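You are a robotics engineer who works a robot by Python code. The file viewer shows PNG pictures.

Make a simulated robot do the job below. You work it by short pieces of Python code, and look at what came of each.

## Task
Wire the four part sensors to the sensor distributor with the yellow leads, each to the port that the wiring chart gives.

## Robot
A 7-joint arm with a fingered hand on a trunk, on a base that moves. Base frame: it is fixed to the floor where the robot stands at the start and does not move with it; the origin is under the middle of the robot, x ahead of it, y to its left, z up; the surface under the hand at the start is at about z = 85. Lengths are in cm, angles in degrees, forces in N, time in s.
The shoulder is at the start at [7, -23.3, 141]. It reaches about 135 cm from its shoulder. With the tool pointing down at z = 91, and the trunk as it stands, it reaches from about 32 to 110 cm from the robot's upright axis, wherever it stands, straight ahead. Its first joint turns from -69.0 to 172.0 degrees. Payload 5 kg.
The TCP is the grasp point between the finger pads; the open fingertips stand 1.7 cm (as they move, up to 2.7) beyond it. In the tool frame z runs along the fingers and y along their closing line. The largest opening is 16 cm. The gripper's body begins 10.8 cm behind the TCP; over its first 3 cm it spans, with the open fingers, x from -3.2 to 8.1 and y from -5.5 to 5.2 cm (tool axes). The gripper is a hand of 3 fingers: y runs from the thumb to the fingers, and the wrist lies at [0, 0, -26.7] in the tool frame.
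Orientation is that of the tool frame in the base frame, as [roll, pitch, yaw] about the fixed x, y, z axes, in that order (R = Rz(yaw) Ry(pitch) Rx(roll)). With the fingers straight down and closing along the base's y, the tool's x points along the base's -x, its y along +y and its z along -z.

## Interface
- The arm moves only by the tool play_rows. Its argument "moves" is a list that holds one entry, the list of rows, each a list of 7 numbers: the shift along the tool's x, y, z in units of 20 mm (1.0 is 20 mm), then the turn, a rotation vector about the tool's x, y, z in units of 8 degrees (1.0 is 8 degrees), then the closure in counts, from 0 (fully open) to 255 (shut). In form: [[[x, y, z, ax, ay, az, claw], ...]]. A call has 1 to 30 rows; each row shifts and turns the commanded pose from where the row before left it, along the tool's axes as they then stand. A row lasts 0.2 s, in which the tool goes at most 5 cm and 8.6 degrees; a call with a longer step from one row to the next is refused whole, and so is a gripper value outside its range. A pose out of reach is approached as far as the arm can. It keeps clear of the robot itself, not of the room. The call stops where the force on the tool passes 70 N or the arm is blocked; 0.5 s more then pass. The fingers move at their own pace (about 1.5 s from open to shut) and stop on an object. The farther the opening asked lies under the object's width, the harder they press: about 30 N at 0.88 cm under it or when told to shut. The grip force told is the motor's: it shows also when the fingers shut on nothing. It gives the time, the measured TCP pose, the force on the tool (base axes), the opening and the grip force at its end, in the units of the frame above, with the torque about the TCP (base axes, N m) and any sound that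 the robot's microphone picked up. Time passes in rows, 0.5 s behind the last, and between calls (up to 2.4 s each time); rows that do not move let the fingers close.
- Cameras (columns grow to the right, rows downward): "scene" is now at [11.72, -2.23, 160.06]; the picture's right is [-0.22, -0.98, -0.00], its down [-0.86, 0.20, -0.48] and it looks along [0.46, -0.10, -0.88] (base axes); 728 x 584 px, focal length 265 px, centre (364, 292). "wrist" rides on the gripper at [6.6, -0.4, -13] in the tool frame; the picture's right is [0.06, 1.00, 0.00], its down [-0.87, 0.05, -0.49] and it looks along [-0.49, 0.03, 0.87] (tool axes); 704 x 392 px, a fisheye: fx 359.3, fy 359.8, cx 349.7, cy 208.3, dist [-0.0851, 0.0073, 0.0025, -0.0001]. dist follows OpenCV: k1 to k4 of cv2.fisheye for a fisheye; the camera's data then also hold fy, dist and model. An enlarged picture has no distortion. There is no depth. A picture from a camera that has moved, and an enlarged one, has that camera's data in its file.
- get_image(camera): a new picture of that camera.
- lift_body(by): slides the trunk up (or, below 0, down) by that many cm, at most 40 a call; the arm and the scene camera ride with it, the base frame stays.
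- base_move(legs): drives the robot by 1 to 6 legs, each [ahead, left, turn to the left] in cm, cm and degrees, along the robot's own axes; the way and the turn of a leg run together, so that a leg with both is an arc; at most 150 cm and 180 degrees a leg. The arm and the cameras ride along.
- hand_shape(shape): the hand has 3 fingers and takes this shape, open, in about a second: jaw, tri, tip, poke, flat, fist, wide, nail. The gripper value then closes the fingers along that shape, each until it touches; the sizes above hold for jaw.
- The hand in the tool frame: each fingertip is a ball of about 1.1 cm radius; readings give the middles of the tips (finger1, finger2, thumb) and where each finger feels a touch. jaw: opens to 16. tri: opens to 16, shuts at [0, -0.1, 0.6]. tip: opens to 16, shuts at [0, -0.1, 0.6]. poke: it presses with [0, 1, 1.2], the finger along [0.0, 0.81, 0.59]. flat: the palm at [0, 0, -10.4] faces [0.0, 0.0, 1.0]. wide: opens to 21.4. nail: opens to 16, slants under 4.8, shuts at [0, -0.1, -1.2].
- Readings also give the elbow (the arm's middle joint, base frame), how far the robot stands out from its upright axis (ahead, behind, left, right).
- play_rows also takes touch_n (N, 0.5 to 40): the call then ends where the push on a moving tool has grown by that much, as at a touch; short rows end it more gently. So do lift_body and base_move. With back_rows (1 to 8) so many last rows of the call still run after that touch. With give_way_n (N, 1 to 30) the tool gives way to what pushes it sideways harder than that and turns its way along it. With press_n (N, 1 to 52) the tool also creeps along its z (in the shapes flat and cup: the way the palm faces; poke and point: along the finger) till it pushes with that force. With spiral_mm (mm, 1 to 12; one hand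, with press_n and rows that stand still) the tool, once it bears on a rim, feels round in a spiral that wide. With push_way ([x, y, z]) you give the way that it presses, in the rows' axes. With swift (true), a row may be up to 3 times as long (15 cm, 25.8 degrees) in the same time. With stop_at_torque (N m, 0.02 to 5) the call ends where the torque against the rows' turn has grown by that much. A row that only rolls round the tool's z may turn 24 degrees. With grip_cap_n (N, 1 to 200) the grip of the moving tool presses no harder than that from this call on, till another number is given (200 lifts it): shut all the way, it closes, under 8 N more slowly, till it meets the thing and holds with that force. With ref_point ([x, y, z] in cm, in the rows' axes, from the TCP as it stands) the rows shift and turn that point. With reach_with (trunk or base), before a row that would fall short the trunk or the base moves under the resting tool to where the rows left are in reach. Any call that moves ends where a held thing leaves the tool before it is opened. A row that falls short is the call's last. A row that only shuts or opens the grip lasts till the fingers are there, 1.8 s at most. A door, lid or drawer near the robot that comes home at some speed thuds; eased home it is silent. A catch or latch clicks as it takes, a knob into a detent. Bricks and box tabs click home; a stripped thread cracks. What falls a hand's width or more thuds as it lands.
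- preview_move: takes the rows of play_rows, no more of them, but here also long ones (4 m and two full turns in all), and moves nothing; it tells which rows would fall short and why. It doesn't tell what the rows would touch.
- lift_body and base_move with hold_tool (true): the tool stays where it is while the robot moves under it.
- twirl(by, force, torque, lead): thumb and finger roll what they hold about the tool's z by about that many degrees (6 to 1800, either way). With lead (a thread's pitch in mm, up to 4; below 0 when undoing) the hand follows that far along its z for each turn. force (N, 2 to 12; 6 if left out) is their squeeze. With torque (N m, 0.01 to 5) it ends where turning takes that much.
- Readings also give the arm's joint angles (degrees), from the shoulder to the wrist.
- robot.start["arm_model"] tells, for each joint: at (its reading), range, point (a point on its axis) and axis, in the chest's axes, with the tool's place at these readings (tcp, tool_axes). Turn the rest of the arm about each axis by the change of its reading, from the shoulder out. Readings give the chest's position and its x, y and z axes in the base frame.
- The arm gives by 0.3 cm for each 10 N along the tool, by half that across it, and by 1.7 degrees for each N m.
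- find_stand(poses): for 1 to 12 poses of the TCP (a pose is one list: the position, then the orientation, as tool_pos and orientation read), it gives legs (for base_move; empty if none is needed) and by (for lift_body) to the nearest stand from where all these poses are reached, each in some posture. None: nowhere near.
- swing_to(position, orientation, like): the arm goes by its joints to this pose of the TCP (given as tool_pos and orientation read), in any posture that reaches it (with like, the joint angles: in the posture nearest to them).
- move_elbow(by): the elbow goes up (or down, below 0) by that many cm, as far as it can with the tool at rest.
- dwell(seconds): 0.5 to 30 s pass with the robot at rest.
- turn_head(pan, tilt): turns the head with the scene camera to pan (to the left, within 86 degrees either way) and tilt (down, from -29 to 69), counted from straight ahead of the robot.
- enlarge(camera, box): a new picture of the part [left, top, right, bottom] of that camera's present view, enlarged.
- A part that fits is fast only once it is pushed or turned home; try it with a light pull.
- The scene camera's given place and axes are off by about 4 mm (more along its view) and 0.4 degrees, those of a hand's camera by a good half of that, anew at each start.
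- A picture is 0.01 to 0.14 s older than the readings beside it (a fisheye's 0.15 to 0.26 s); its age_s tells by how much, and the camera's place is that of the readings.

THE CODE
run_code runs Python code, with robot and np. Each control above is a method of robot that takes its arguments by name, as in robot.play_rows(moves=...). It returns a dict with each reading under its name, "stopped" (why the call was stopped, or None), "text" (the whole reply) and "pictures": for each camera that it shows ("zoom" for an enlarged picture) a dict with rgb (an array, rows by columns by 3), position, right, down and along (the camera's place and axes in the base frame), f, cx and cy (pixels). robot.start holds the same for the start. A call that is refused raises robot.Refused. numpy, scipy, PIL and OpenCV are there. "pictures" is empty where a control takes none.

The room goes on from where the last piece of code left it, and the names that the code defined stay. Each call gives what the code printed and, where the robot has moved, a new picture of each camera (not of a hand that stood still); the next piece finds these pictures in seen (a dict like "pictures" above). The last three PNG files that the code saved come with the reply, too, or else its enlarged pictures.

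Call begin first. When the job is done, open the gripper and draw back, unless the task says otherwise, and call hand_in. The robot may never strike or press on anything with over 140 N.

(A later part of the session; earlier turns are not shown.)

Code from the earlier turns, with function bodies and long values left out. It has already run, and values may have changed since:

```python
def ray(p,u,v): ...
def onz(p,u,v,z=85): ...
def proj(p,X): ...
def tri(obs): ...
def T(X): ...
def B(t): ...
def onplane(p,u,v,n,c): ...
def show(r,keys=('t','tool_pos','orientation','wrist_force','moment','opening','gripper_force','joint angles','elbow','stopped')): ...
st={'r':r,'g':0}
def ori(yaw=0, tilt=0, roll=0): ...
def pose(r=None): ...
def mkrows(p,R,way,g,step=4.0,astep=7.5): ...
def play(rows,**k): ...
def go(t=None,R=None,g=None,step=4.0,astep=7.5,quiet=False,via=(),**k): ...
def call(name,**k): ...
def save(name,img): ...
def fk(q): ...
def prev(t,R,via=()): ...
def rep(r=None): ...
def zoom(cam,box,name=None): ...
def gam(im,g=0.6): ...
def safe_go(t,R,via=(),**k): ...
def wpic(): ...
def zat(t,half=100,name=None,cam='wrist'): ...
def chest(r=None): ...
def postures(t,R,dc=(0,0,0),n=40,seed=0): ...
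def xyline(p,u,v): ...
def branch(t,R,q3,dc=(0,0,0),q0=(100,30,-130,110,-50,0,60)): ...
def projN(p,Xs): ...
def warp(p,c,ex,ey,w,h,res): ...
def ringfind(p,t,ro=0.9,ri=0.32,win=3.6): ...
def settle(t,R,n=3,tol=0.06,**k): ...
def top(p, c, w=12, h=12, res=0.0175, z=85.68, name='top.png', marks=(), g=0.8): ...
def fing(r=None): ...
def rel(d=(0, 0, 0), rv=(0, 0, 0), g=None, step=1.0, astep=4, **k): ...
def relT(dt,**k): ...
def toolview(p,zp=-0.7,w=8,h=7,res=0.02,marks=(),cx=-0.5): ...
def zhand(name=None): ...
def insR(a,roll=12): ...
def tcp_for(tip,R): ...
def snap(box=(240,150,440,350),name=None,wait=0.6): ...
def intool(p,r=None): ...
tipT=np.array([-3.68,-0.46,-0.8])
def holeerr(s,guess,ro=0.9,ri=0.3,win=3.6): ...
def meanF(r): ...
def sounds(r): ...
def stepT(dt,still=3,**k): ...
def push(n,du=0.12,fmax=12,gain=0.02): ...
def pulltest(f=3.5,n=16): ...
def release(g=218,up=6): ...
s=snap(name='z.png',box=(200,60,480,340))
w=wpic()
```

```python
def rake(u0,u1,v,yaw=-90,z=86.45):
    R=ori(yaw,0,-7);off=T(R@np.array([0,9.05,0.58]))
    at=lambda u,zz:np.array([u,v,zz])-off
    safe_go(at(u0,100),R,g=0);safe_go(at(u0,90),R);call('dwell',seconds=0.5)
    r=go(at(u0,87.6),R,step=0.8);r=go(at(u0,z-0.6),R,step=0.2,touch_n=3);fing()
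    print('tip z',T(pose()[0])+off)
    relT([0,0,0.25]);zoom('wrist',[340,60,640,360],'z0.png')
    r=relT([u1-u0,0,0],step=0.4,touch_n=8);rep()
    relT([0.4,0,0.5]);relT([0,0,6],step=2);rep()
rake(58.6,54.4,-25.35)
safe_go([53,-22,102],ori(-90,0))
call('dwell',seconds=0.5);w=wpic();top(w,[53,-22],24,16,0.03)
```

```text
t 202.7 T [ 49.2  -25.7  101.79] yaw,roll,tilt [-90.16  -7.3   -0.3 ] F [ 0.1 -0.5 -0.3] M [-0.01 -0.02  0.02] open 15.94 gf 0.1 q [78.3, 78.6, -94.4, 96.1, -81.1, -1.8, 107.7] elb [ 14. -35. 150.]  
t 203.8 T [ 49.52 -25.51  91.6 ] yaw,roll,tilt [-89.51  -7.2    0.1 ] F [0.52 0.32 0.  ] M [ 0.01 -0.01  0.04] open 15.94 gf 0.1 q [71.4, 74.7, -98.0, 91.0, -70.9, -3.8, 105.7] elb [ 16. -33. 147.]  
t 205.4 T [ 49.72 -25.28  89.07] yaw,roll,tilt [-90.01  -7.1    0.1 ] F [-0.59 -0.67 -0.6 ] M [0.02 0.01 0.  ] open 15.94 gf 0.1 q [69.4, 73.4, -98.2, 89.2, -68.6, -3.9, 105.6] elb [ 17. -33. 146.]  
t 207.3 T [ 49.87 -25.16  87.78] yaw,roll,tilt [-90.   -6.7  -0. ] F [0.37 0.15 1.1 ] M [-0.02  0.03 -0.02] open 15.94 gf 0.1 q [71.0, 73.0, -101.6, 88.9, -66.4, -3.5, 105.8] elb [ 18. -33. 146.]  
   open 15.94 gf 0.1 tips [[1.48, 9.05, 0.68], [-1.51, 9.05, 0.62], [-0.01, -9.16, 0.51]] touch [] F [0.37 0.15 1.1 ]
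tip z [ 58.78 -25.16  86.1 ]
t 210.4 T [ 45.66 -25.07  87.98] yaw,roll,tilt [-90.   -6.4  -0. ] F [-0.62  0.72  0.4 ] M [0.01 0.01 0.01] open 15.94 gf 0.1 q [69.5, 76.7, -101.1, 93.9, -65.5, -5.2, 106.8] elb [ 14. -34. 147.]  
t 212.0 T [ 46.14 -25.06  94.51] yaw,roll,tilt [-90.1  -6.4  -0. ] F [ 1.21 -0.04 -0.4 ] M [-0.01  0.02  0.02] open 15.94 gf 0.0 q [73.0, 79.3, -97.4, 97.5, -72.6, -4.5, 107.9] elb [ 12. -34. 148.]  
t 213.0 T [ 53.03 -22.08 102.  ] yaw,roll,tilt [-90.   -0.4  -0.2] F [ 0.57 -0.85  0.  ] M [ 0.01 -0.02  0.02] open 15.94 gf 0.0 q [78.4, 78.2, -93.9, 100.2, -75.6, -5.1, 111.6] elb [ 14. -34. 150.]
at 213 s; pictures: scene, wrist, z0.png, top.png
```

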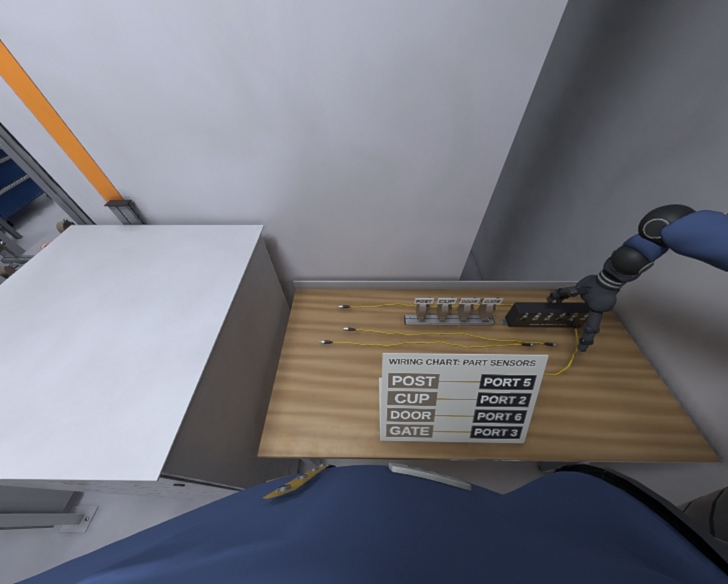

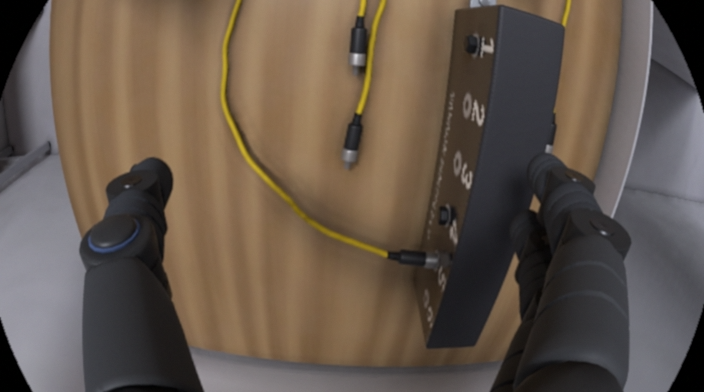

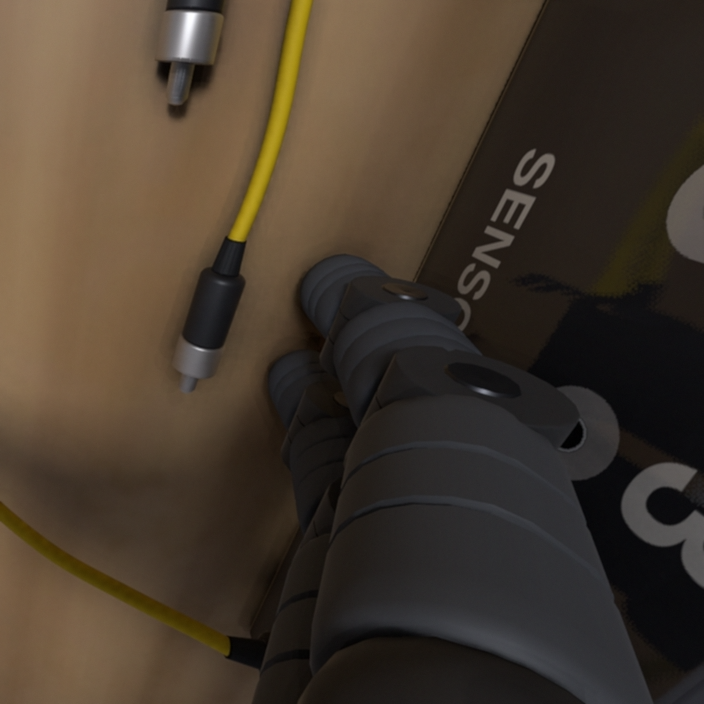

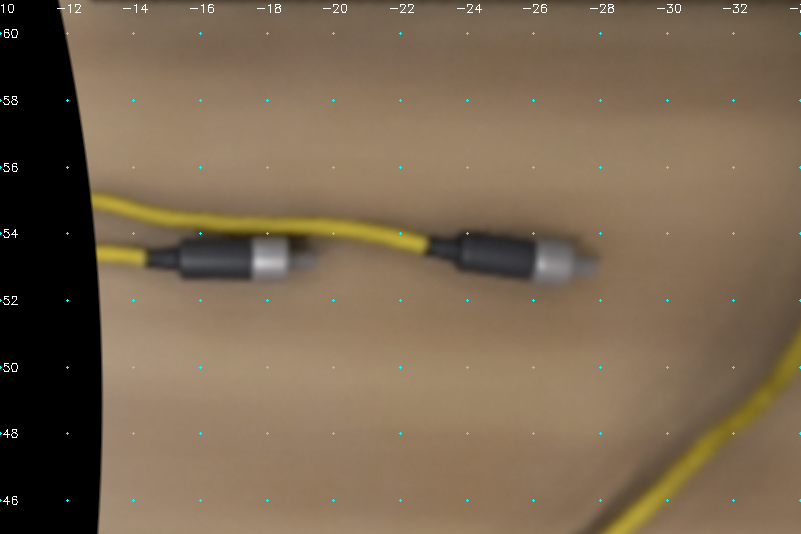

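```python
def hover(u,v,head,g=218,zs=(99,91),zh=87.5):
    # (u,v): middle of the collar's face; head: way the pin points, degrees from +u
    R=ori(head+3,0);t=np.array([u,v,0])-T(R@np.array([-2.85,-0.3,0]))*[1,1,0]
    safe_go([t[0],t[1],zs[0]],R,g=g);play([[0,0,0,0,0,0,g]]);fing()
    for zz,sp in [(z_,2.0) for z_ in zs[1:]]+[(zh,0.6)]:
        r=safe_go([t[0],t[1],zz],R,step=sp,touch_n=5)
        if r['stopped']: raise RuntimeError(r['text'])
    return look()
def look():
    s=snap(box=(250,100,450,300));zp=T(pose()[0])[2]-85.68
    save('top.png',toolview(s['t'],zp=zp,res=0.0125,w=9,h=7,marks=[(-2.85,-0.3),(1.5,0.0)]));return s
s=hover(53.1,-27.05,-98)
```

```text
t 215.0 T [ 53.54 -24.04  98.96] yaw,roll,tilt [-95.2   0.2  -0. ] F [0.2 0.3 0.1] M [-0.   -0.02  0.  ] open 7.26 gf 0.1 q [75.7, 77.7, -94.3, 96.5, -72.0, -5.5, 113.5] elb [ 14. -34. 149.]  
   open 2.29 gf 0.1 tips [[1.54, 2.18, -1.19], [-1.52, 2.14, -1.15], [0.0, -2.31, -1.39]] touch [] F [ 0.28  0.11 -1.  ]
t 220.2 T [ 53.6  -24.53  91.05] yaw,roll,tilt [-95.2   0.2  -0. ] F [ 0.97 -0.25 -0.3 ] M [0.   0.   0.03] open 2.35 gf 0.0 q [68.3, 74.7, -94.9, 91.4, -64.0, -6.6, 110.8] elb [ 16. -34. 146.]  
t 221.2 T [ 53.59 -24.55  90.66] yaw,roll,tilt [-95.2   0.3  -0.2] F [-1.4   0.51  0.9 ] M [ 0.03 -0.09 -0.03] open 2.26 gf 0.1 q [67.8, 74.7, -94.8, 91.3, -63.5, -6.8, 110.7] elb [ 16. -33. 146.] STOP stopped in row 2: the force on the tool changed by as much as was asked; the commanded pose now lies on the row's line, as far along as the tool got
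Traceback (most recent call last):
  File "code39", line 13, in <module>
    s=hover(53.1,-27.05,-98)
  File "code39", line 8, in hover
    if r['stopped']: raise RuntimeError(r['text'])
                     ^^^^^^^^^^^^^^^^^^^^^^^^^^^^^
RuntimeError: t: 221.2
tool_pos: [40.19, -43.12, 90.66]
orientation: [179.7, -0.2, 62.4]
wrist_force: [-1.1, 1.0, 0.9]
moment: [-0.01, -0.09, -0.03]
opening: 2.26
gripper_force: 0.1
shape: nail
fingertips: [[1.51, 2.2, -1.1], [-1.43, 2.26, -1.25], [-0.05, -2.33, -1.3]]
touch: [[1.6, 7.34, -4.34], -, -]
joint angles: [67.8, 74.7, -94.8, 91.3, -63.5, -6.8, 110.7]
elbow: [2.16, -36.99, 146.25]
joints allow a turn about the tool's z of: [60.0, -280.0]
trunk travel left (down, up): [-92.6, 1.4]
robot x, y, heading: [8.82, 43.14, -22.5]
stands out: [70.1, 28.0, 28.0, 85.0]
chest position: [9.01, 41.77, 153.63]
chest axes: [[0.9256, -0.3786, -0.0032], [0.3786, 0.9255, 0.0064], [0.0005, -0.0071, 1.0]]
head pan, tilt: [0.0, 50.0]
stops so far: 1
stopped in row 2: the force on the tool changed by as much as was asked; the commanded pose now lies on the row's line, as far along as the tool got
at 221 s; pictures: scene, wrist
```

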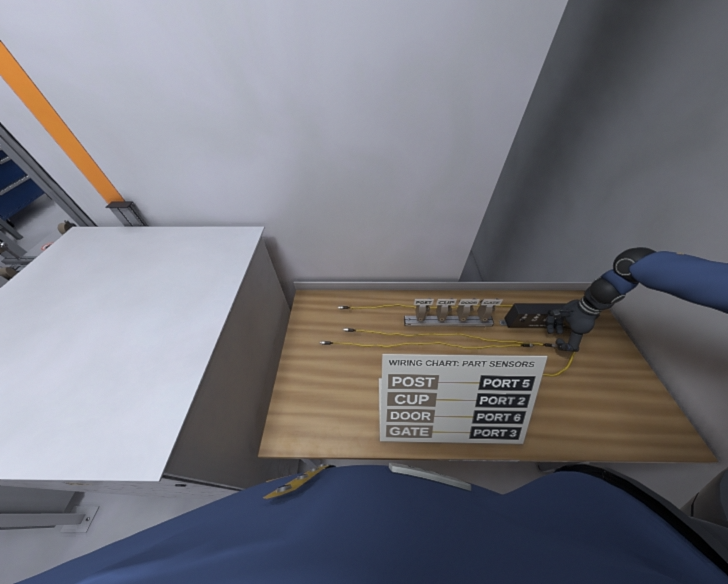

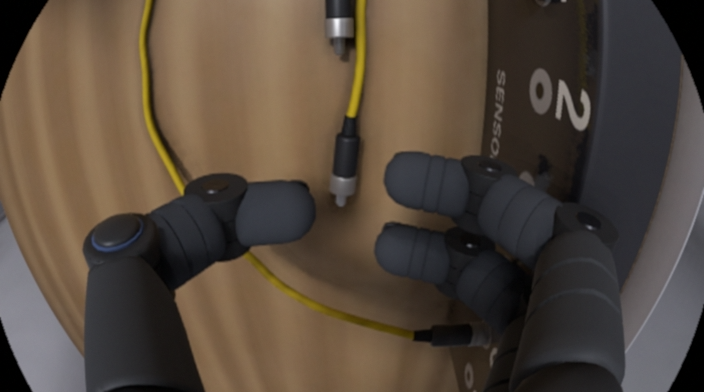

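```python
relT([-0.8,0,0.5]);safe_go([50,-25,101],ori(-90,0))
play([[0,0,0,0,0,0,0]])
rake(56.4,52.6,-25.3)
safe_go([52,-20,102],ori(-90,0))
call('dwell',seconds=0.5);w=wpic();top(w,[52,-22],24,16,0.03)
```

```text
t 222.9 T [ 49.87 -25.01 101.1 ] yaw,roll,tilt [-90.4   0.4   0.2] F [ 0.61 -0.18  0.6 ] M [-0.03 -0.01 -0.01] open 2.26 gf 0.0 q [74.1, 82.3, -90.6, 101.2, -74.0, -5.8, 108.8] elb [ 10. -35. 150.]  
t 225.1 T [ 47.65 -25.28 101.71] yaw,roll,tilt [-90.06  -6.8   -0.3 ] F [-0.23  0.55  0.  ] M [-0.    0.01  0.01] open 15.83 gf 0.1 q [74.8, 80.5, -90.3, 99.2, -81.6, -2.9, 108.7] elb [ 11. -35. 149.]  
t 226.1 T [ 47.47 -25.24  91.65] yaw,roll,tilt [-89.99  -7.    -0.1 ] F [-0.35  0.07 -0.8 ] M [-0.05  0.01  0.01] open 15.83 gf 0.1 q [68.9, 77.0, -95.0, 94.0, -71.5, -4.7, 106.7] elb [ 14. -34. 147.]  
t 227.4 T [ 47.37 -25.3   89.39] yaw,roll,tilt [-89.7  -7.5  -0. ] F [ 0.06 -0.41  0.4 ] M [-0.03 -0.03 -0.03] open 15.83 gf 0.1 q [67.2, 75.7, -95.3, 92.1, -69.8, -4.9, 105.7] elb [ 15. -34. 146.]  
t 230.2 T [ 47.39 -25.26  87.66] yaw,roll,tilt [-90.3  -6.7  -0. ] F [-0.39 -0.38  2.4 ] M [-0.03 -0.14 -0.02] open 15.96 gf 0.0 q [65.6, 75.2, -95.4, 91.3, -67.5, -5.3, 105.7] elb [ 15. -34. 145.] STOP stopped in row 10: the force on the tool changed by as much as was asked; the commanded pose now lies on the row's line, as far along as the tool got
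   open 15.96 gf 0.0 tips [[1.54, 8.91, 0.7], [-1.45, 9.06, 0.7], [-0.01, -9.33, 0.38]] touch ['touch: [[1.53, 9.05, 1.65], [-1.49, 9.18, 1.54], -]'] F [-0.39 -0.38  2.4 ]
tip z [ 56.3  -25.26  85.98]
t 233.1 T [ 43.73 -25.45  87.83] yaw,roll,tilt [-90.2  -6.9  -0. ] F [-0.16 -0.39  1.  ] M [-0.03  0.02  0.03] open 15.89 gf 0.1 q [64.1, 78.4, -95.1, 95.6, -66.7, -6.3, 106.5] elb [ 12. -34. 146.]  
t 234.9 T [ 44.22 -25.32  94.26] yaw,roll,tilt [-90.2  -6.8  -0. ] F [0.  0.  0.7] M [-0.    0.03  0.  ] open 15.89 gf 0.0 q [67.3, 81.0, -91.4, 99.3, -73.5, -5.5, 108.1] elb [ 11. -35. 148.]  
t 236.2 T [ 51.8  -20.1  102.21] yaw,roll,tilt [-90.   -0.1   0.2] F [ 0.11 -0.28  1.  ] M [-0.01  0.01 -0.03] open 15.89 gf 0.1 q [72.3, 78.8, -86.7, 103.5, -77.3, -7.1, 114.1] elb [ 13. -34. 149.]
at 237 s; pictures: scene, wrist, z0.png, top.png
```

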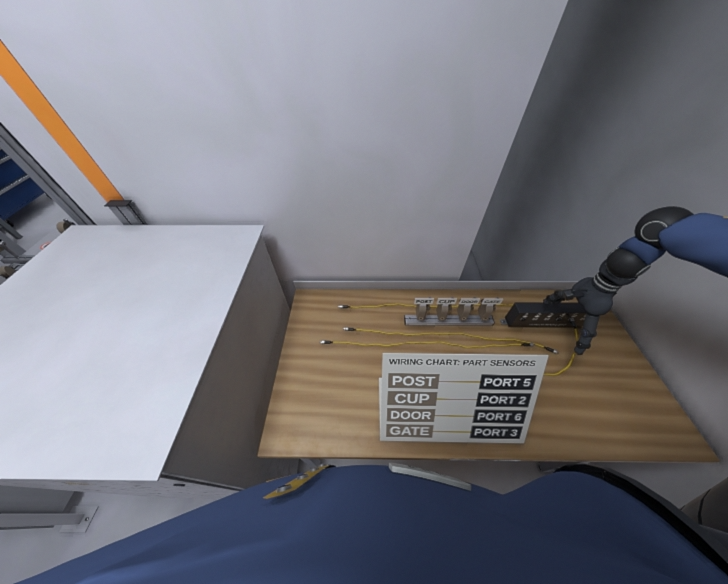

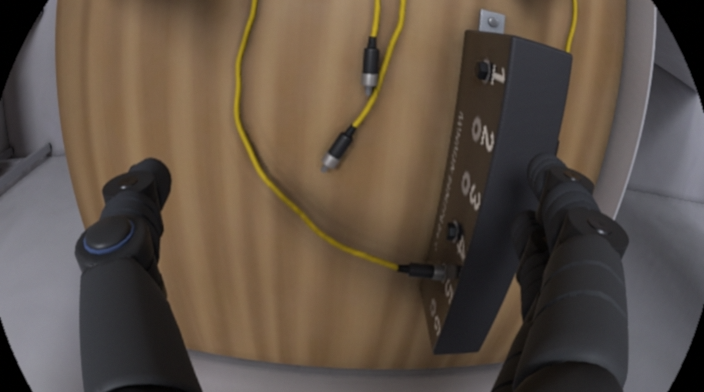

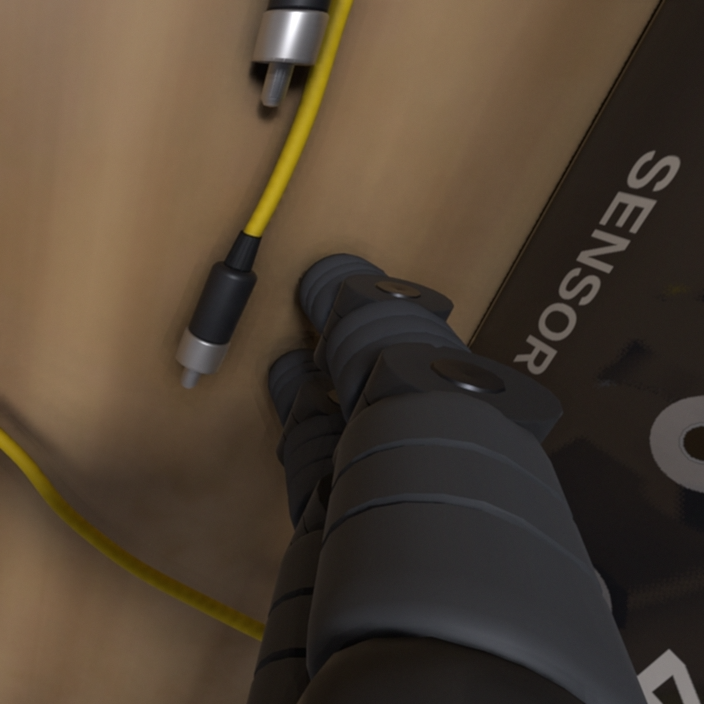

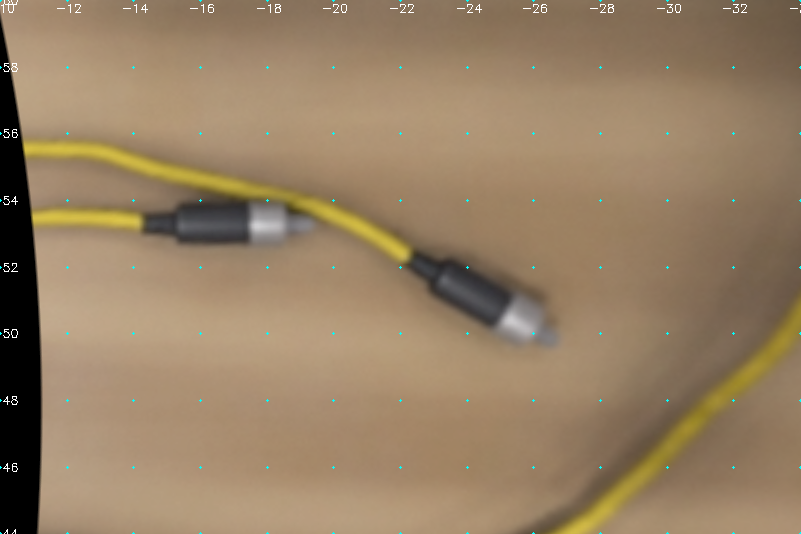

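```python
play([[0,0,0,0,0,0,218]])
s=hover(50.25,-25.95,-119)
```

```text
t 241.1 T [ 51.84 -23.35  99.  ] yaw,roll,tilt [-115.9    0.     0.3] F [0.64 0.81 0.2 ] M [ 0.01 -0.01  0.  ] open 2.26 gf 0.1 q [68.5, 78.9, -86.1, 99.0, -73.8, -7.3, 135.1] elb [ 13. -34. 148.]  
   open 2.26 gf 0.1 tips [[1.43, 2.21, -1.18], [-1.53, 2.18, -1.25], [0.03, -2.48, -1.36]] touch [] F [-0.89  0.06  0.9 ]
t 244.9 T [ 51.87 -23.64  90.75] yaw,roll,tilt [-115.8   -0.4   -0.1] F [ 0.03  0.45 -0.6 ] M [-0.02 -0.01  0.01] open 2.26 gf 0.0 q [64.2, 76.0, -90.0, 94.0, -65.5, -7.8, 132.3] elb [ 15. -34. 146.]  
t 246.7 T [ 51.83 -23.33  87.52] yaw,roll,tilt [-116.3    0.1   -0.4] F [-0.97  0.25 -0.1 ] M [-0.   -0.02 -0.04] open 2.26 gf 0.1 q [61.5, 74.8, -90.4, 92.4, -61.9, -8.4, 132.0] elb [ 15. -33. 144.]
at 247 s; pictures: scene, wrist, top.png
```

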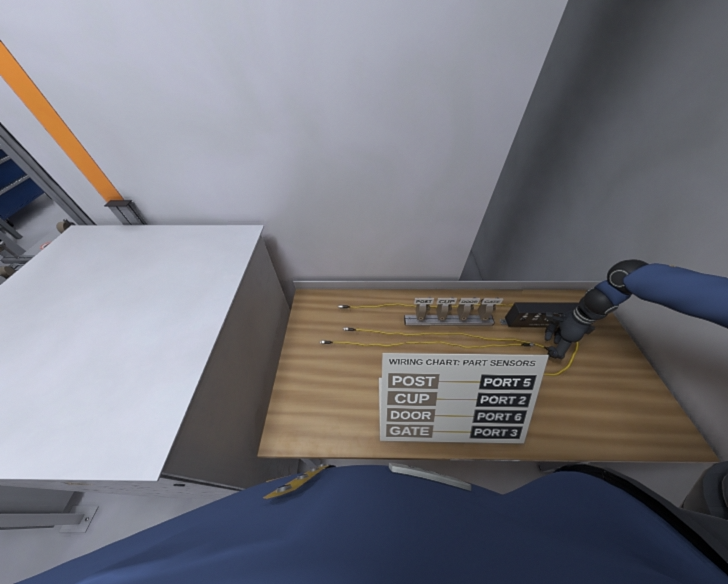

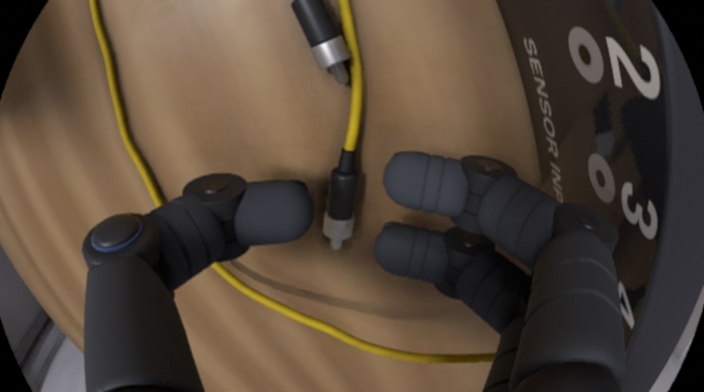

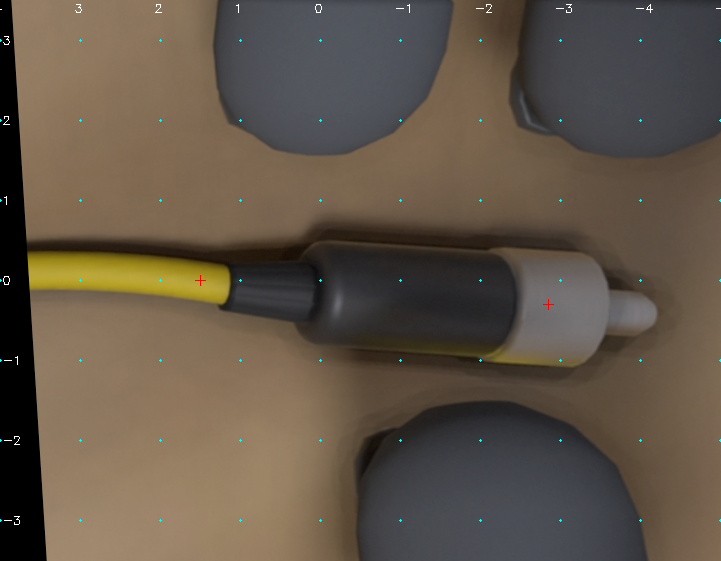

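```python
def grasp(dx,dy,dyaw=0,cap=18,lift=2.4):
    z=T(pose()[0])[2]
    rel([dx,dy,0],[0,0,-dyaw],step=0.5)
    r=rel([0,0,z-85.6],step=0.5,touch_n=4)
    if not r['stopped']: r=rel([0,0,1.5],step=0.2,touch_n=3)
    rep();fing()
    if T(pose()[0])[2]>85.3: print('stopped high');look();return
    r=play([[0,0,0,0,0,0,255]]*8,grip_cap_n=5,press_n=3);fing()
    s0=snap(box=(250,100,450,300),wait=0);a=toolview(s0['t'],zp=-0.72,res=0.016,w=8.5,h=5)
    r=rel([0,0,-lift],step=0.8);rep();fing()
    for c in (10,cap): r=play([[0,0,0,0,0,0,255]]*5,grip_cap_n=c)
    fing()
    s=snap(box=(250,100,450,300),wait=0);b=toolview(s['t'],zp=-0.72,res=0.016,w=8.5,h=5)
    save('top.png',np.vstack([a,b]));return s
s=grasp(-0.36,-0.08)
```

```text
t 251.0 T [ 51.64 -23.73  84.86] yaw,roll,tilt [-116.3    0.1   -0.4] F [-0.16 -0.39  0.2 ] M [-0.03 -0.03  0.04] open 2.32 gf 0.1 q [62.2, 74.0, -93.9, 90.8, -59.0, -7.9, 131.3] elb [ 16. -33. 144.] STOP stopped in row 7: the force on the tool changed by as much as was asked; the commanded pose now lies on the row's line, as far along as the tool got
   open 2.32 gf 0.1 tips [[1.43, 2.21, -1.18], [-1.53, 2.18, -1.25], [0.03, -2.48, -1.36]] touch ['touch: [-, -, [0.05, -2.4, -0.13]]'] F [-0.16 -0.39  0.2 ]
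   open 0.63 gf 4.8 tips [[1.55, 1.21, -1.21], [-1.45, 1.35, -1.1], [-0.06, -1.66, -1.28]] touch ['touch: [[1.5, 0.24, -0.86], [-1.44, 0.93, -0.82], [-0.08, -0.62, -0.99]]'] F [-0.8  0.1  3.1]
t 255.0 T [ 51.34 -23.8   87.31] yaw,roll,tilt [-116.3    0.2   -0.4] F [-0.04  0.09 -0.3 ] M [-0.01  0.02  0.  ] open 0.59 gf 5.1 q [63.2, 75.3, -92.7, 92.6, -61.1, -8.0, 131.8] elb [ 15. -33. 144.]  
   open 0.59 gf 5.1 tips [[1.55, 1.21, -1.21], [-1.49, 1.34, -1.14], [-0.06, -1.66, -1.28]] touch ['touch: [[1.54, 0.38, -0.84], [-1.53, 0.61, -0.92], [0.06, -0.64, -1.03]]'] F [-0.04  0.09 -0.3 ]
   open 0.45 gf 18.1 tips [[1.51, 1.09, -1.2], [-1.5, 1.42, -1.24], [0.08, -1.46, -1.38]] touch ['touch: [[1.4, 0.38, -0.74], [-1.49, 0.58, -0.96], [-0.12, -0.66, -0.94]]'] F [-0.55 -0.23 -0.1 ]
at 258 s; pictures: scene, wrist, top.png
```

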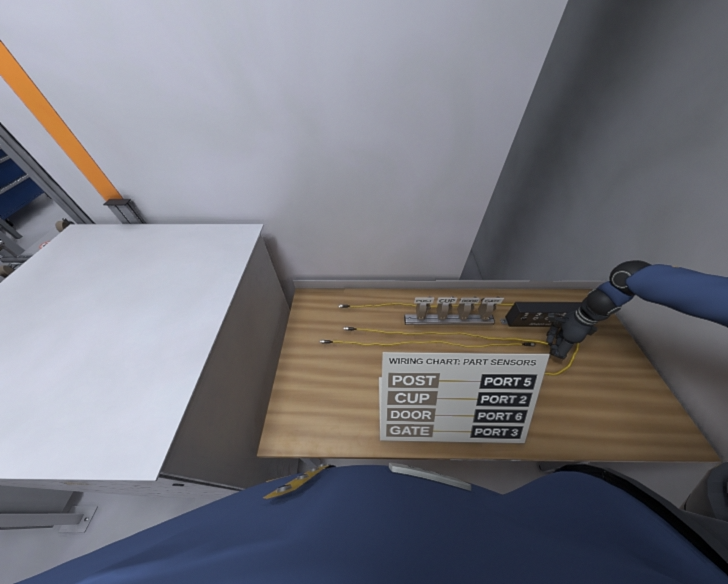

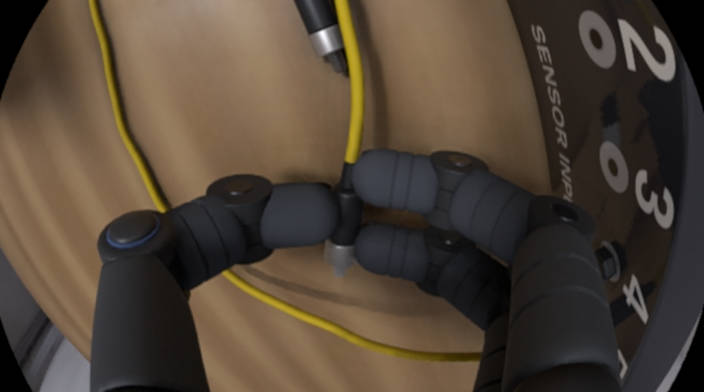

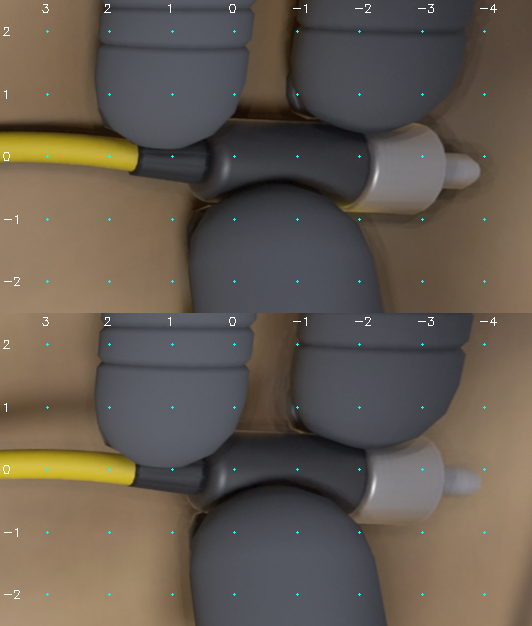

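```python
tipT=np.array([-3.83,-0.22,-0.78]);aT=np.array([-5.5,-0.17,-0.08])
Ri=insR(aT,0)
safe_go([53,-3,101],ori(-50,0),via=[([52,-22,97],ori(-110,0))],step=2,astep=5);fing()
safe_go([52,-1.5,96],ori(0,0),step=1.5,astep=5);fing()
safe_go(tcp_for([58.6,-1.45,91.3],Ri),Ri,step=1.2,astep=4);fing()
s=snap(name='z.png');save('top.png',toolview(s['t'],zp=-0.72,res=0.016,w=8.5,h=5))
e,sc=holeerr(s,[61.5,-1.45,91.2],0.7,0.3,2.8)
```

```text
t 264.0 T [ 53.12  -2.85 100.7 ] yaw,roll,tilt [-49.8  -0.4   0.1] F [ 0.33  0.24 -1.1 ] M [-0.01  0.01  0.05] open 0.42 gf 17.9 q [77.6, 67.9, -94.5, 113.1, -77.3, -11.0, 94.2] elb [ 23. -30. 147.]  
   open 0.42 gf 17.9 tips [[1.51, 1.09, -1.2], [-1.5, 1.42, -1.24], [0.08, -1.46, -1.38]] touch ['touch: [[1.49, 0.31, -0.57], [-1.52, 0.61, -1.03], [-0.1, -0.58, -0.9]]'] F [ 0.33  0.24 -1.1 ]
t 266.4 T [52.1  -1.54 96.02] yaw,roll,tilt [0.  0.3 0.2] F [-0.94  0.7   0.3 ] M [ 0.   -0.01 -0.01] open 0.42 gf 17.7 q [76.0, 66.8, -98.3, 112.8, -72.1, -13.4, 44.5] elb [ 24. -30. 146.]  
   open 0.42 gf 17.7 tips [[1.51, 1.09, -1.2], [-1.5, 1.42, -1.24], [0.08, -1.46, -1.38]] touch ['touch: [[1.39, 0.31, -0.54], [-1.49, 0.6, -1.05], [-0.06, -0.63, -0.91]]'] F [-0.94  0.7   0.3 ]
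t 268.0 T [54.69 -1.53 90.41] yaw,roll,tilt [ 1.7 -0.2 -0.7] F [-0.65 -0.27  0.1 ] M [0.01 0.01 0.04] open 0.42 gf 17.8 q [73.2, 62.7, -100.2, 105.7, -68.2, -14.1, 39.5] elb [ 27. -28. 143.]  
   open 0.42 gf 17.8 tips [[1.51, 1.09, -1.2], [-1.5, 1.42, -1.24], [0.08, -1.46, -1.38]] touch ['touch: [[1.34, 0.25, -0.51], [-1.5, 0.57, -1.03], [-0.14, -0.6, -0.89]]'] F [-0.65 -0.27  0.1 ]
hole [61.5  -1.43 91.26] score 0.71 tip [58.64 -1.61 91.23] err [2.86 0.18 0.03]
at 269 s; pictures: scene, wrist, z.png, top.png
```

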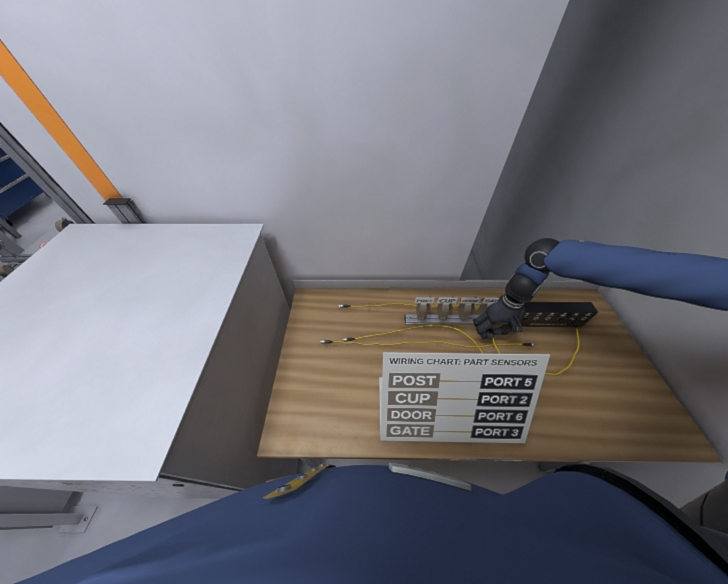

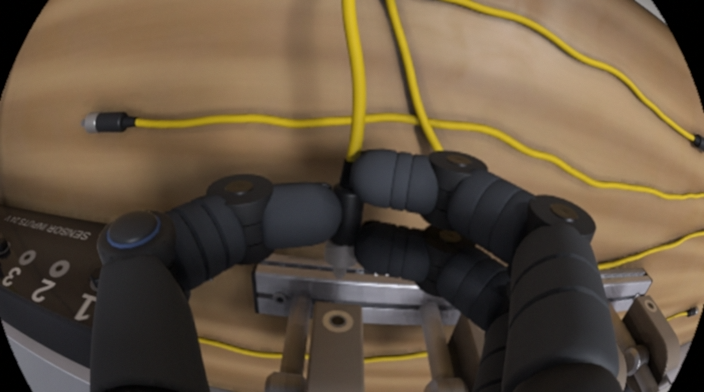

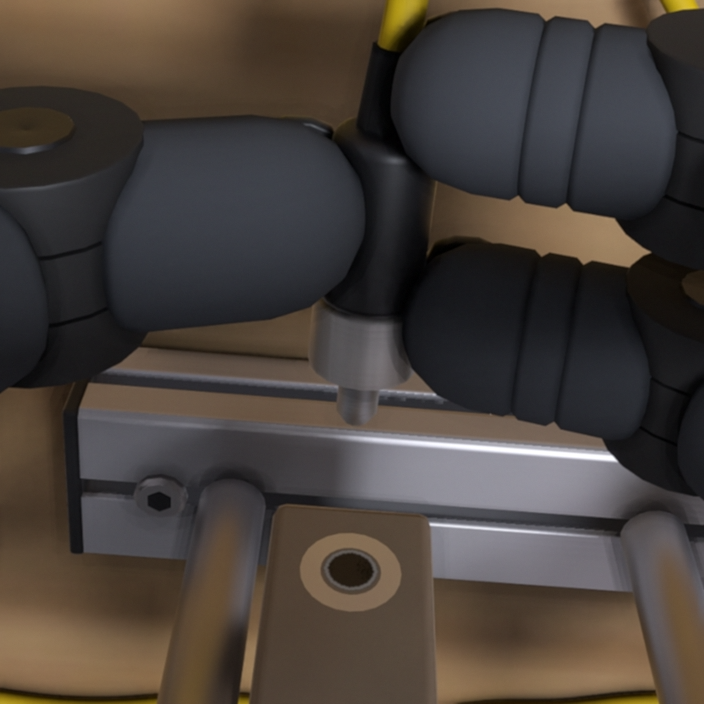

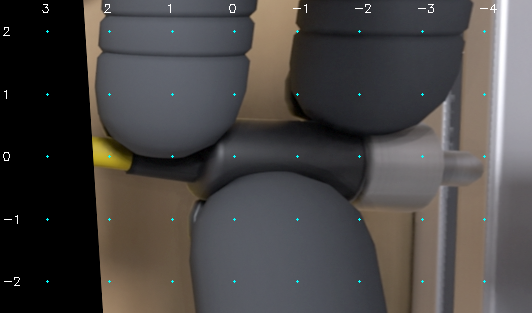

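```python
tipT=np.array([-3.78,-0.22,-0.86])
def turn_about_tip(rv):
    return play([[0,0,0,*map(float,np.array(rv)/8),st['g']],[0,0,0,0,0,0,st['g']]],ref_point=tipT.tolist())
def approach(guess,ro,ri=0.3,win=2.8,minsc=0.55):
    s=snap();e,sc=holeerr(s,guess,ro,ri,win);assert sc>minsc
    relT(e-[1.4,0,0],step=0.5)
    s=snap(name='z0.png');e,sc=holeerr(s,guess,ro,ri,win)
    if sc>minsc and np.abs(e[1:]).max()<0.6: relT([0.6,e[1]*0.8,e[2]*0.6],step=0.3)
    else: relT([0.6,0,0],step=0.3)
    r=relT([1.7,0,0],step=0.1,touch_n=3);rep();fing()
    s=snap(name='z.png');print('tip',T(s['P']+s['R']@tipT),'tip px',proj(s['t'],tipT));return s
turn_about_tip([0,-1.5,0]);rep()
s=approach([61.5,-1.45,91.25],0.7)
```

```text
t 269.1 T [54.74 -1.42 90.52] yaw,roll,tilt [ 1.7 -0.1  0.5] F [ 0.91  0.16 -0.3 ] M [-0.03  0.04  0.02] open 0.42 gf 18.2 q [72.9, 63.2, -100.1, 106.4, -67.1, -15.1, 39.3] elb [ 26. -29. 143.]  
hole [61.5  -1.43 91.11] score 0.69 tip [58.56 -1.59 91.23] err [ 2.94  0.16 -0.12]
hole [61.5  -1.49 91.27] score 0.71 tip [60.19 -1.44 91.24] err [ 1.31 -0.05  0.03]
t 275.2 T [57.74 -1.39 90.34] yaw,roll,tilt [ 1.7 -0.1  0.6] F [-2.12  0.42 -0.8 ] M [-0.02  0.02  0.02] open 0.41 gf 17.7 q [73.1, 61.0, -99.2, 102.6, -67.7, -13.9, 38.1] elb [ 28. -27. 143.] STOP stopped in row 11: the force on the tool changed by as much as was asked; the commanded pose now lies on the row's line, as far along as the tool got
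   open 0.41 gf 17.7 tips [[1.5, 0.97, -1.11], [-1.5, 1.42, -1.24], [0.08, -1.46, -1.38]] touch ['touch: [[1.44, 0.25, -0.58], [-1.5, 0.6, -1.01], [-0.06, -0.61, -0.85]]'] F [-2.12  0.42 -0.8 ]
tip [61.71 -1.33 91.26] tip px [354.12 420.73]
at 276 s; pictures: scene, wrist, z0.png, z.png
```

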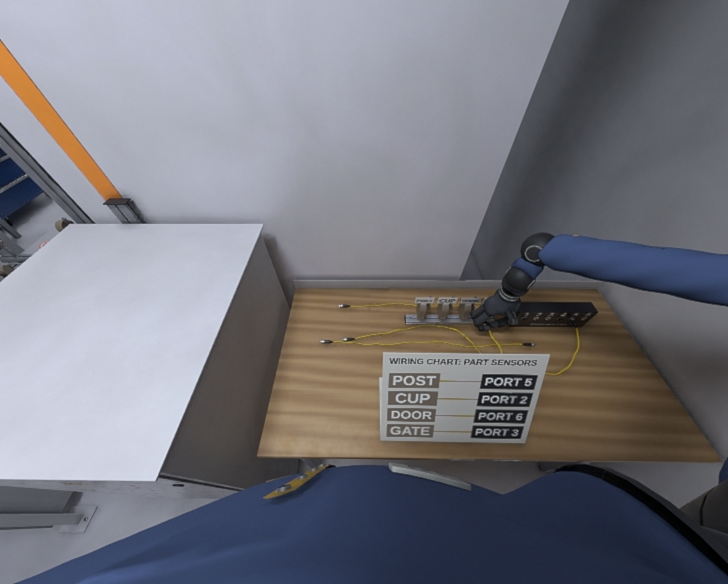

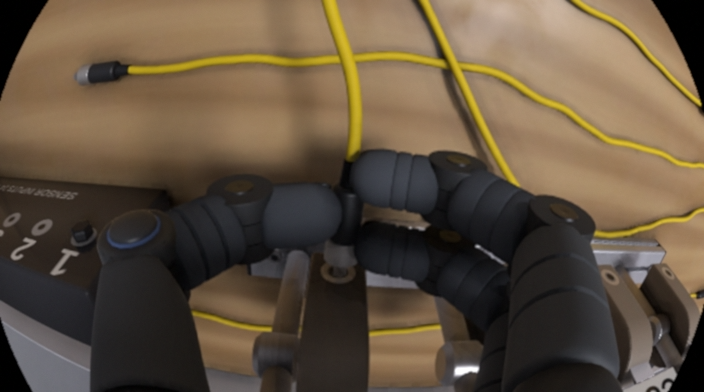

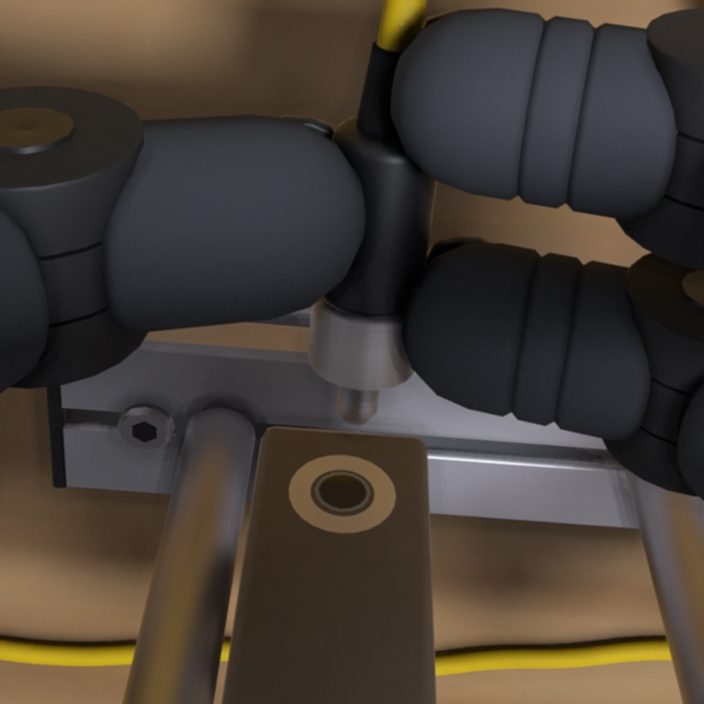

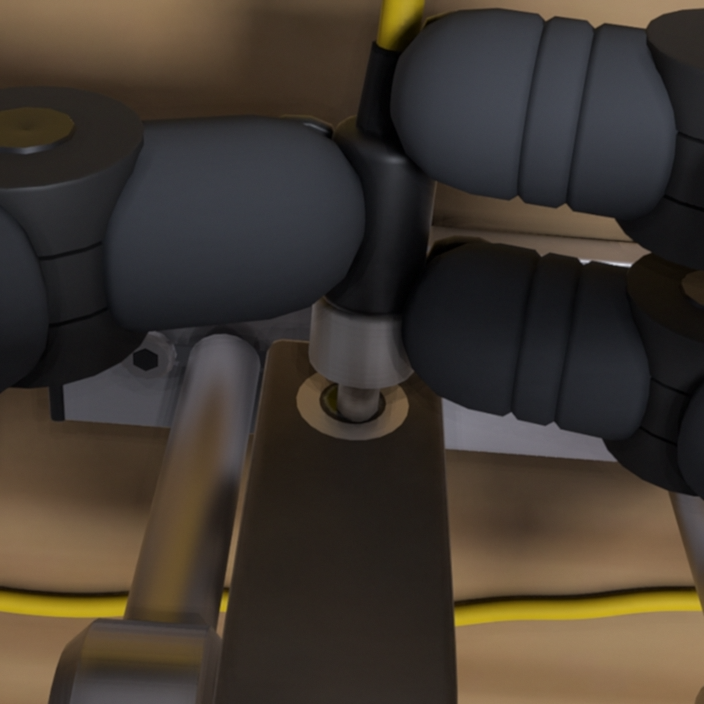

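```python
stepT([0,-0.06,-0.1]);play([[0,0,0,0,0,0,255]]*2,grip_cap_n=22)
r=push(16,du=0.13,fmax=16)
s=snap(name='z.png');print(T(s['P']+s['R']@tipT))
```

```text
0.13 T [57.73 -1.34 90.42] F [-0.52 -0.47  0.19] open 0.24 touch [[1.38, 0.23, -0.42], [-1.46, 0.61, -0.85], [-0.28, -0.47, -0.71]] [] 
0.26 T [57.87 -1.34 90.44] F [-3.26 -0.17  0.19] open 0.22 touch [[1.28, 0.33, -0.37], [-1.53, 0.63, -0.83], [-0.14, -0.69, -0.65]] [] 
0.39 T [58.08 -1.37 90.4 ] F [-3.94 -0.43 -0.08] open 0.2 touch [[1.29, 0.23, -0.42], [-1.53, 0.62, -0.79], [-0.16, -0.68, -0.76]] [] 
0.52 T [58.06 -1.41 90.33] F [-5.86 -0.37  0.11] open 0.2 touch [[1.36, 0.34, -0.43], [-1.45, 0.6, -0.79], [-0.18, -0.56, -0.76]] [] 
0.65 T [58.15 -1.31 90.25] F [-7.92 -0.36  1.33] open 0.19 touch [[1.44, 0.22, -0.42], [-1.57, 0.67, -0.93], [-0.2, -0.61, -0.7]] [] 
0.78 T [58.14 -1.3  90.25] F [-8.92 -0.68  1.19] open 0.19 touch [[1.56, 0.33, -0.47], [-1.54, 0.71, -0.88], [-0.17, -0.5, -0.73]] [] 
0.91 T [58.18 -1.38 90.33] F [-10.87  -1.37   0.65] open 0.2 touch [[1.39, 0.31, -0.43], [-1.53, 0.44, -0.82], [-0.17, -0.58, -0.79]] [] 
1.04 T [58.23 -1.41 90.3 ] F [-13.79  -0.58   1.69] open 0.21 touch [[1.51, 0.29, -0.41], [-1.5, 0.45, -0.93], [-0.18, -0.54, -0.64]] [] 
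1.17 T [58.26 -1.37 90.34] F [-16.75  -0.03   2.93] open 0.21 touch [[1.51, 0.31, -0.39], [-1.47, 0.5, -0.86], [-0.08, -0.66, -0.68]] [] 
[62.11 -1.48 91.33]
at 287 s; pictures: scene, wrist, z.png
```

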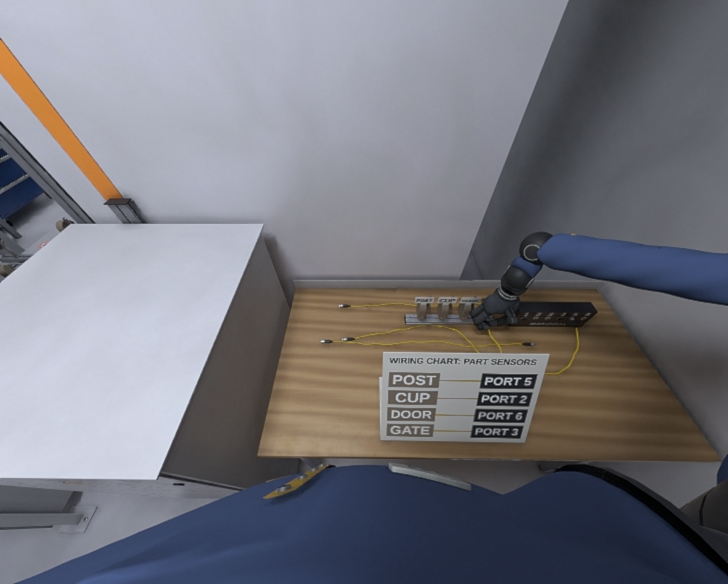

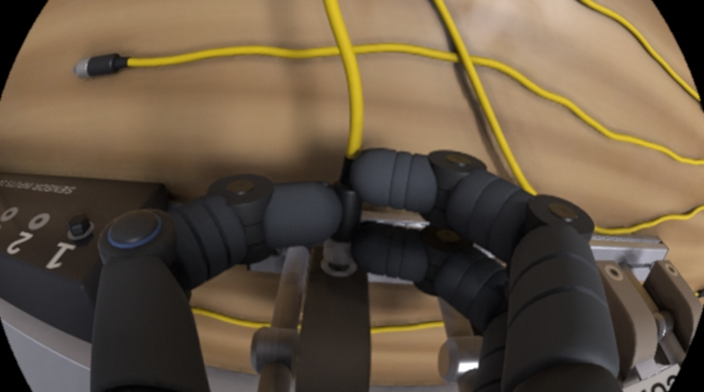

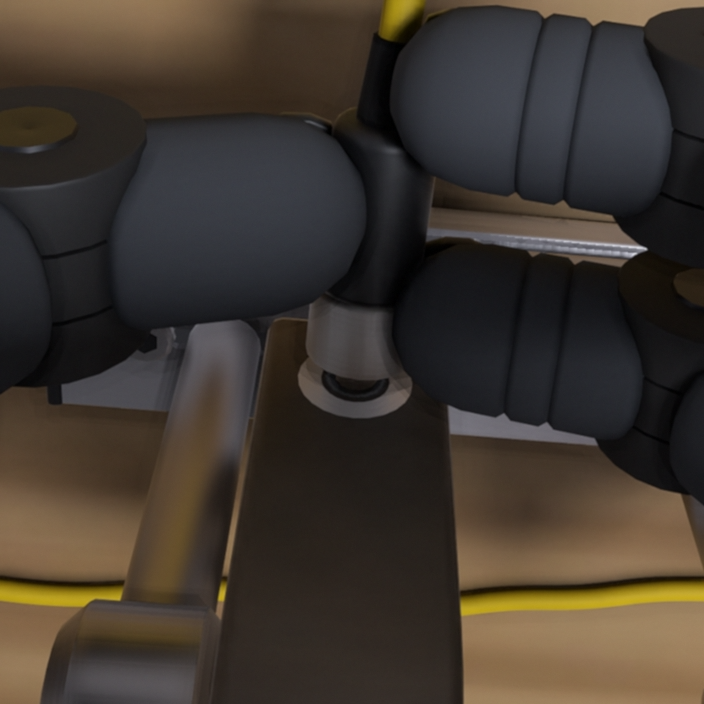

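```python
r=push(7,du=0.1,fmax=23,gain=0.03)
s=snap(name='z.png');print(T(s['P']+s['R']@tipT))
```

```text
0.1 T [58.22 -1.36 90.33] F [-17.69   0.33   1.12] open 0.2 touch [[1.41, 0.25, -0.38], [-1.48, 0.6, -0.76], [-0.22, -0.58, -0.71]] [] 
0.2 T [58.69 -1.41 90.54] F [-11.79  -0.11   0.63] open 0.15 touch [[1.33, 0.26, -0.33], [-1.48, 0.62, -0.74], [-0.15, -0.56, -0.66]] ['heard: snap'] 
[62.56 -1.38 91.31]
at 290 s; pictures: scene, wrist, z.png
```

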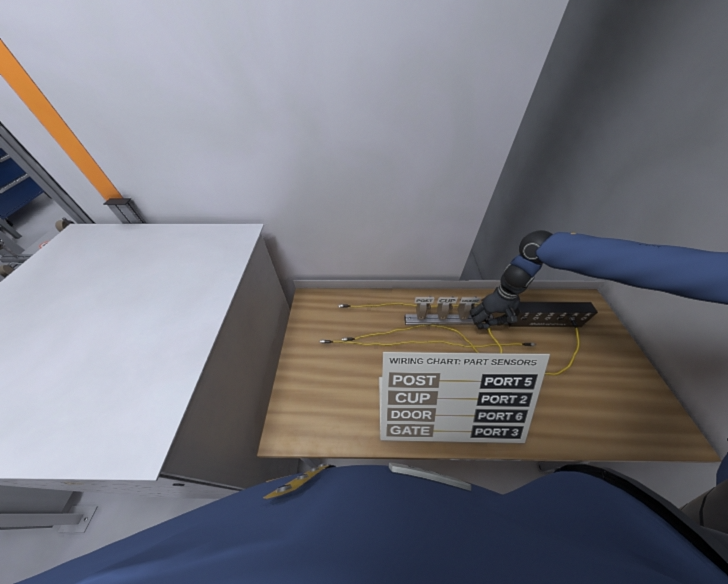

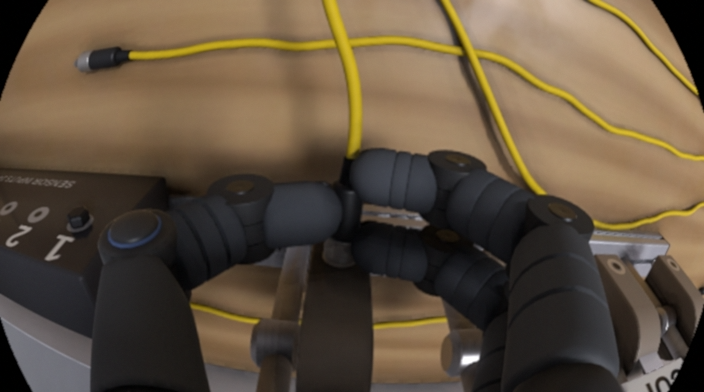

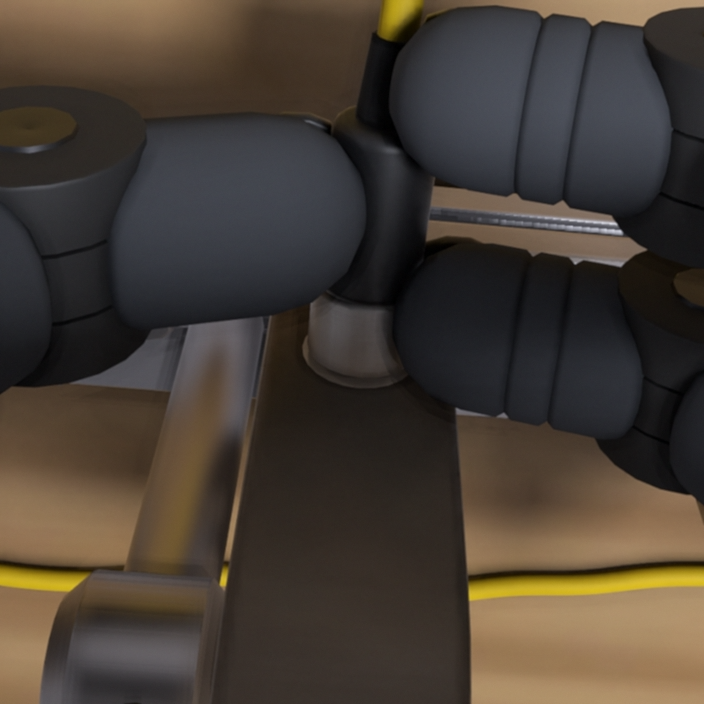

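```python
r=push(5,du=0.12,fmax=17)
F=pulltest(3.0)
s=snap(name='z1.png')
release()
s=snap(name='z.png',box=(200,60,480,340))
safe_go([52,-8,112],ori(0,0),g=0)
call('dwell',seconds=0.5);w=wpic();top(w,[52,-2],70,32,0.06)
```

```text
0.12 T [58.69 -1.43 90.56] F [-14.3    0.56   0.22] open 0.14 touch [[1.17, 0.33, -0.34], [-1.5, 0.6, -0.83], [-0.19, -0.59, -0.6]] [] 
0.24 T [58.71 -1.44 90.57] F [-17.22   1.06   0.44] open 0.15 touch [[1.17, 0.32, -0.43], [-1.64, 0.6, -0.82], [-0.25, -0.59, -0.68]] [] 
  pull [58.7  -1.42 90.58] [-12.    -1.15   0.27] []
  pull [58.69 -1.42 90.58] [-6.48 -0.13  1.2 ] []
  pull [58.57 -1.26 90.47] [-1.07 -2.44  0.53] []
  pull [58.55 -1.21 90.49] [ 2.4  -2.82 -1.  ] []
  pull [58.54 -1.22 90.5 ] [ 5.72 -1.78 -1.49] []
[ 4.   -3.11 -1.2 ]
   open 2.31 gf 0.1 tips [[1.56, 2.2, -1.09], [-1.51, 2.23, -1.17], [0.06, -2.31, -1.29]] touch [] F [ 0.29  0.88 -0.1 ]
t 305.7 T [57.94 -1.39 96.49] yaw,roll,tilt [ 1.7 -0.1  0.8] F [-0.56  0.31  0.  ] M [-0.    0.01  0.  ] open 2.31 gf 0.1 q [76.1, 62.8, -96.1, 106.1, -73.5, -12.0, 40.4] elb [ 27. -29. 145.]  
t 307.9 T [ 52.09  -7.88 112.13] yaw,roll,tilt [-0.1  0.   0.2] F [ 0.35 -0.07  0.  ] M [0.   0.   0.01] open 16.0 gf 0.1 q [88.8, 74.0, -95.5, 116.0, -84.2, -3.7, 42.1] elb [ 18. -33. 153.]
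at 308 s; pictures: scene, wrist, z1.png, z.png, top.png
```

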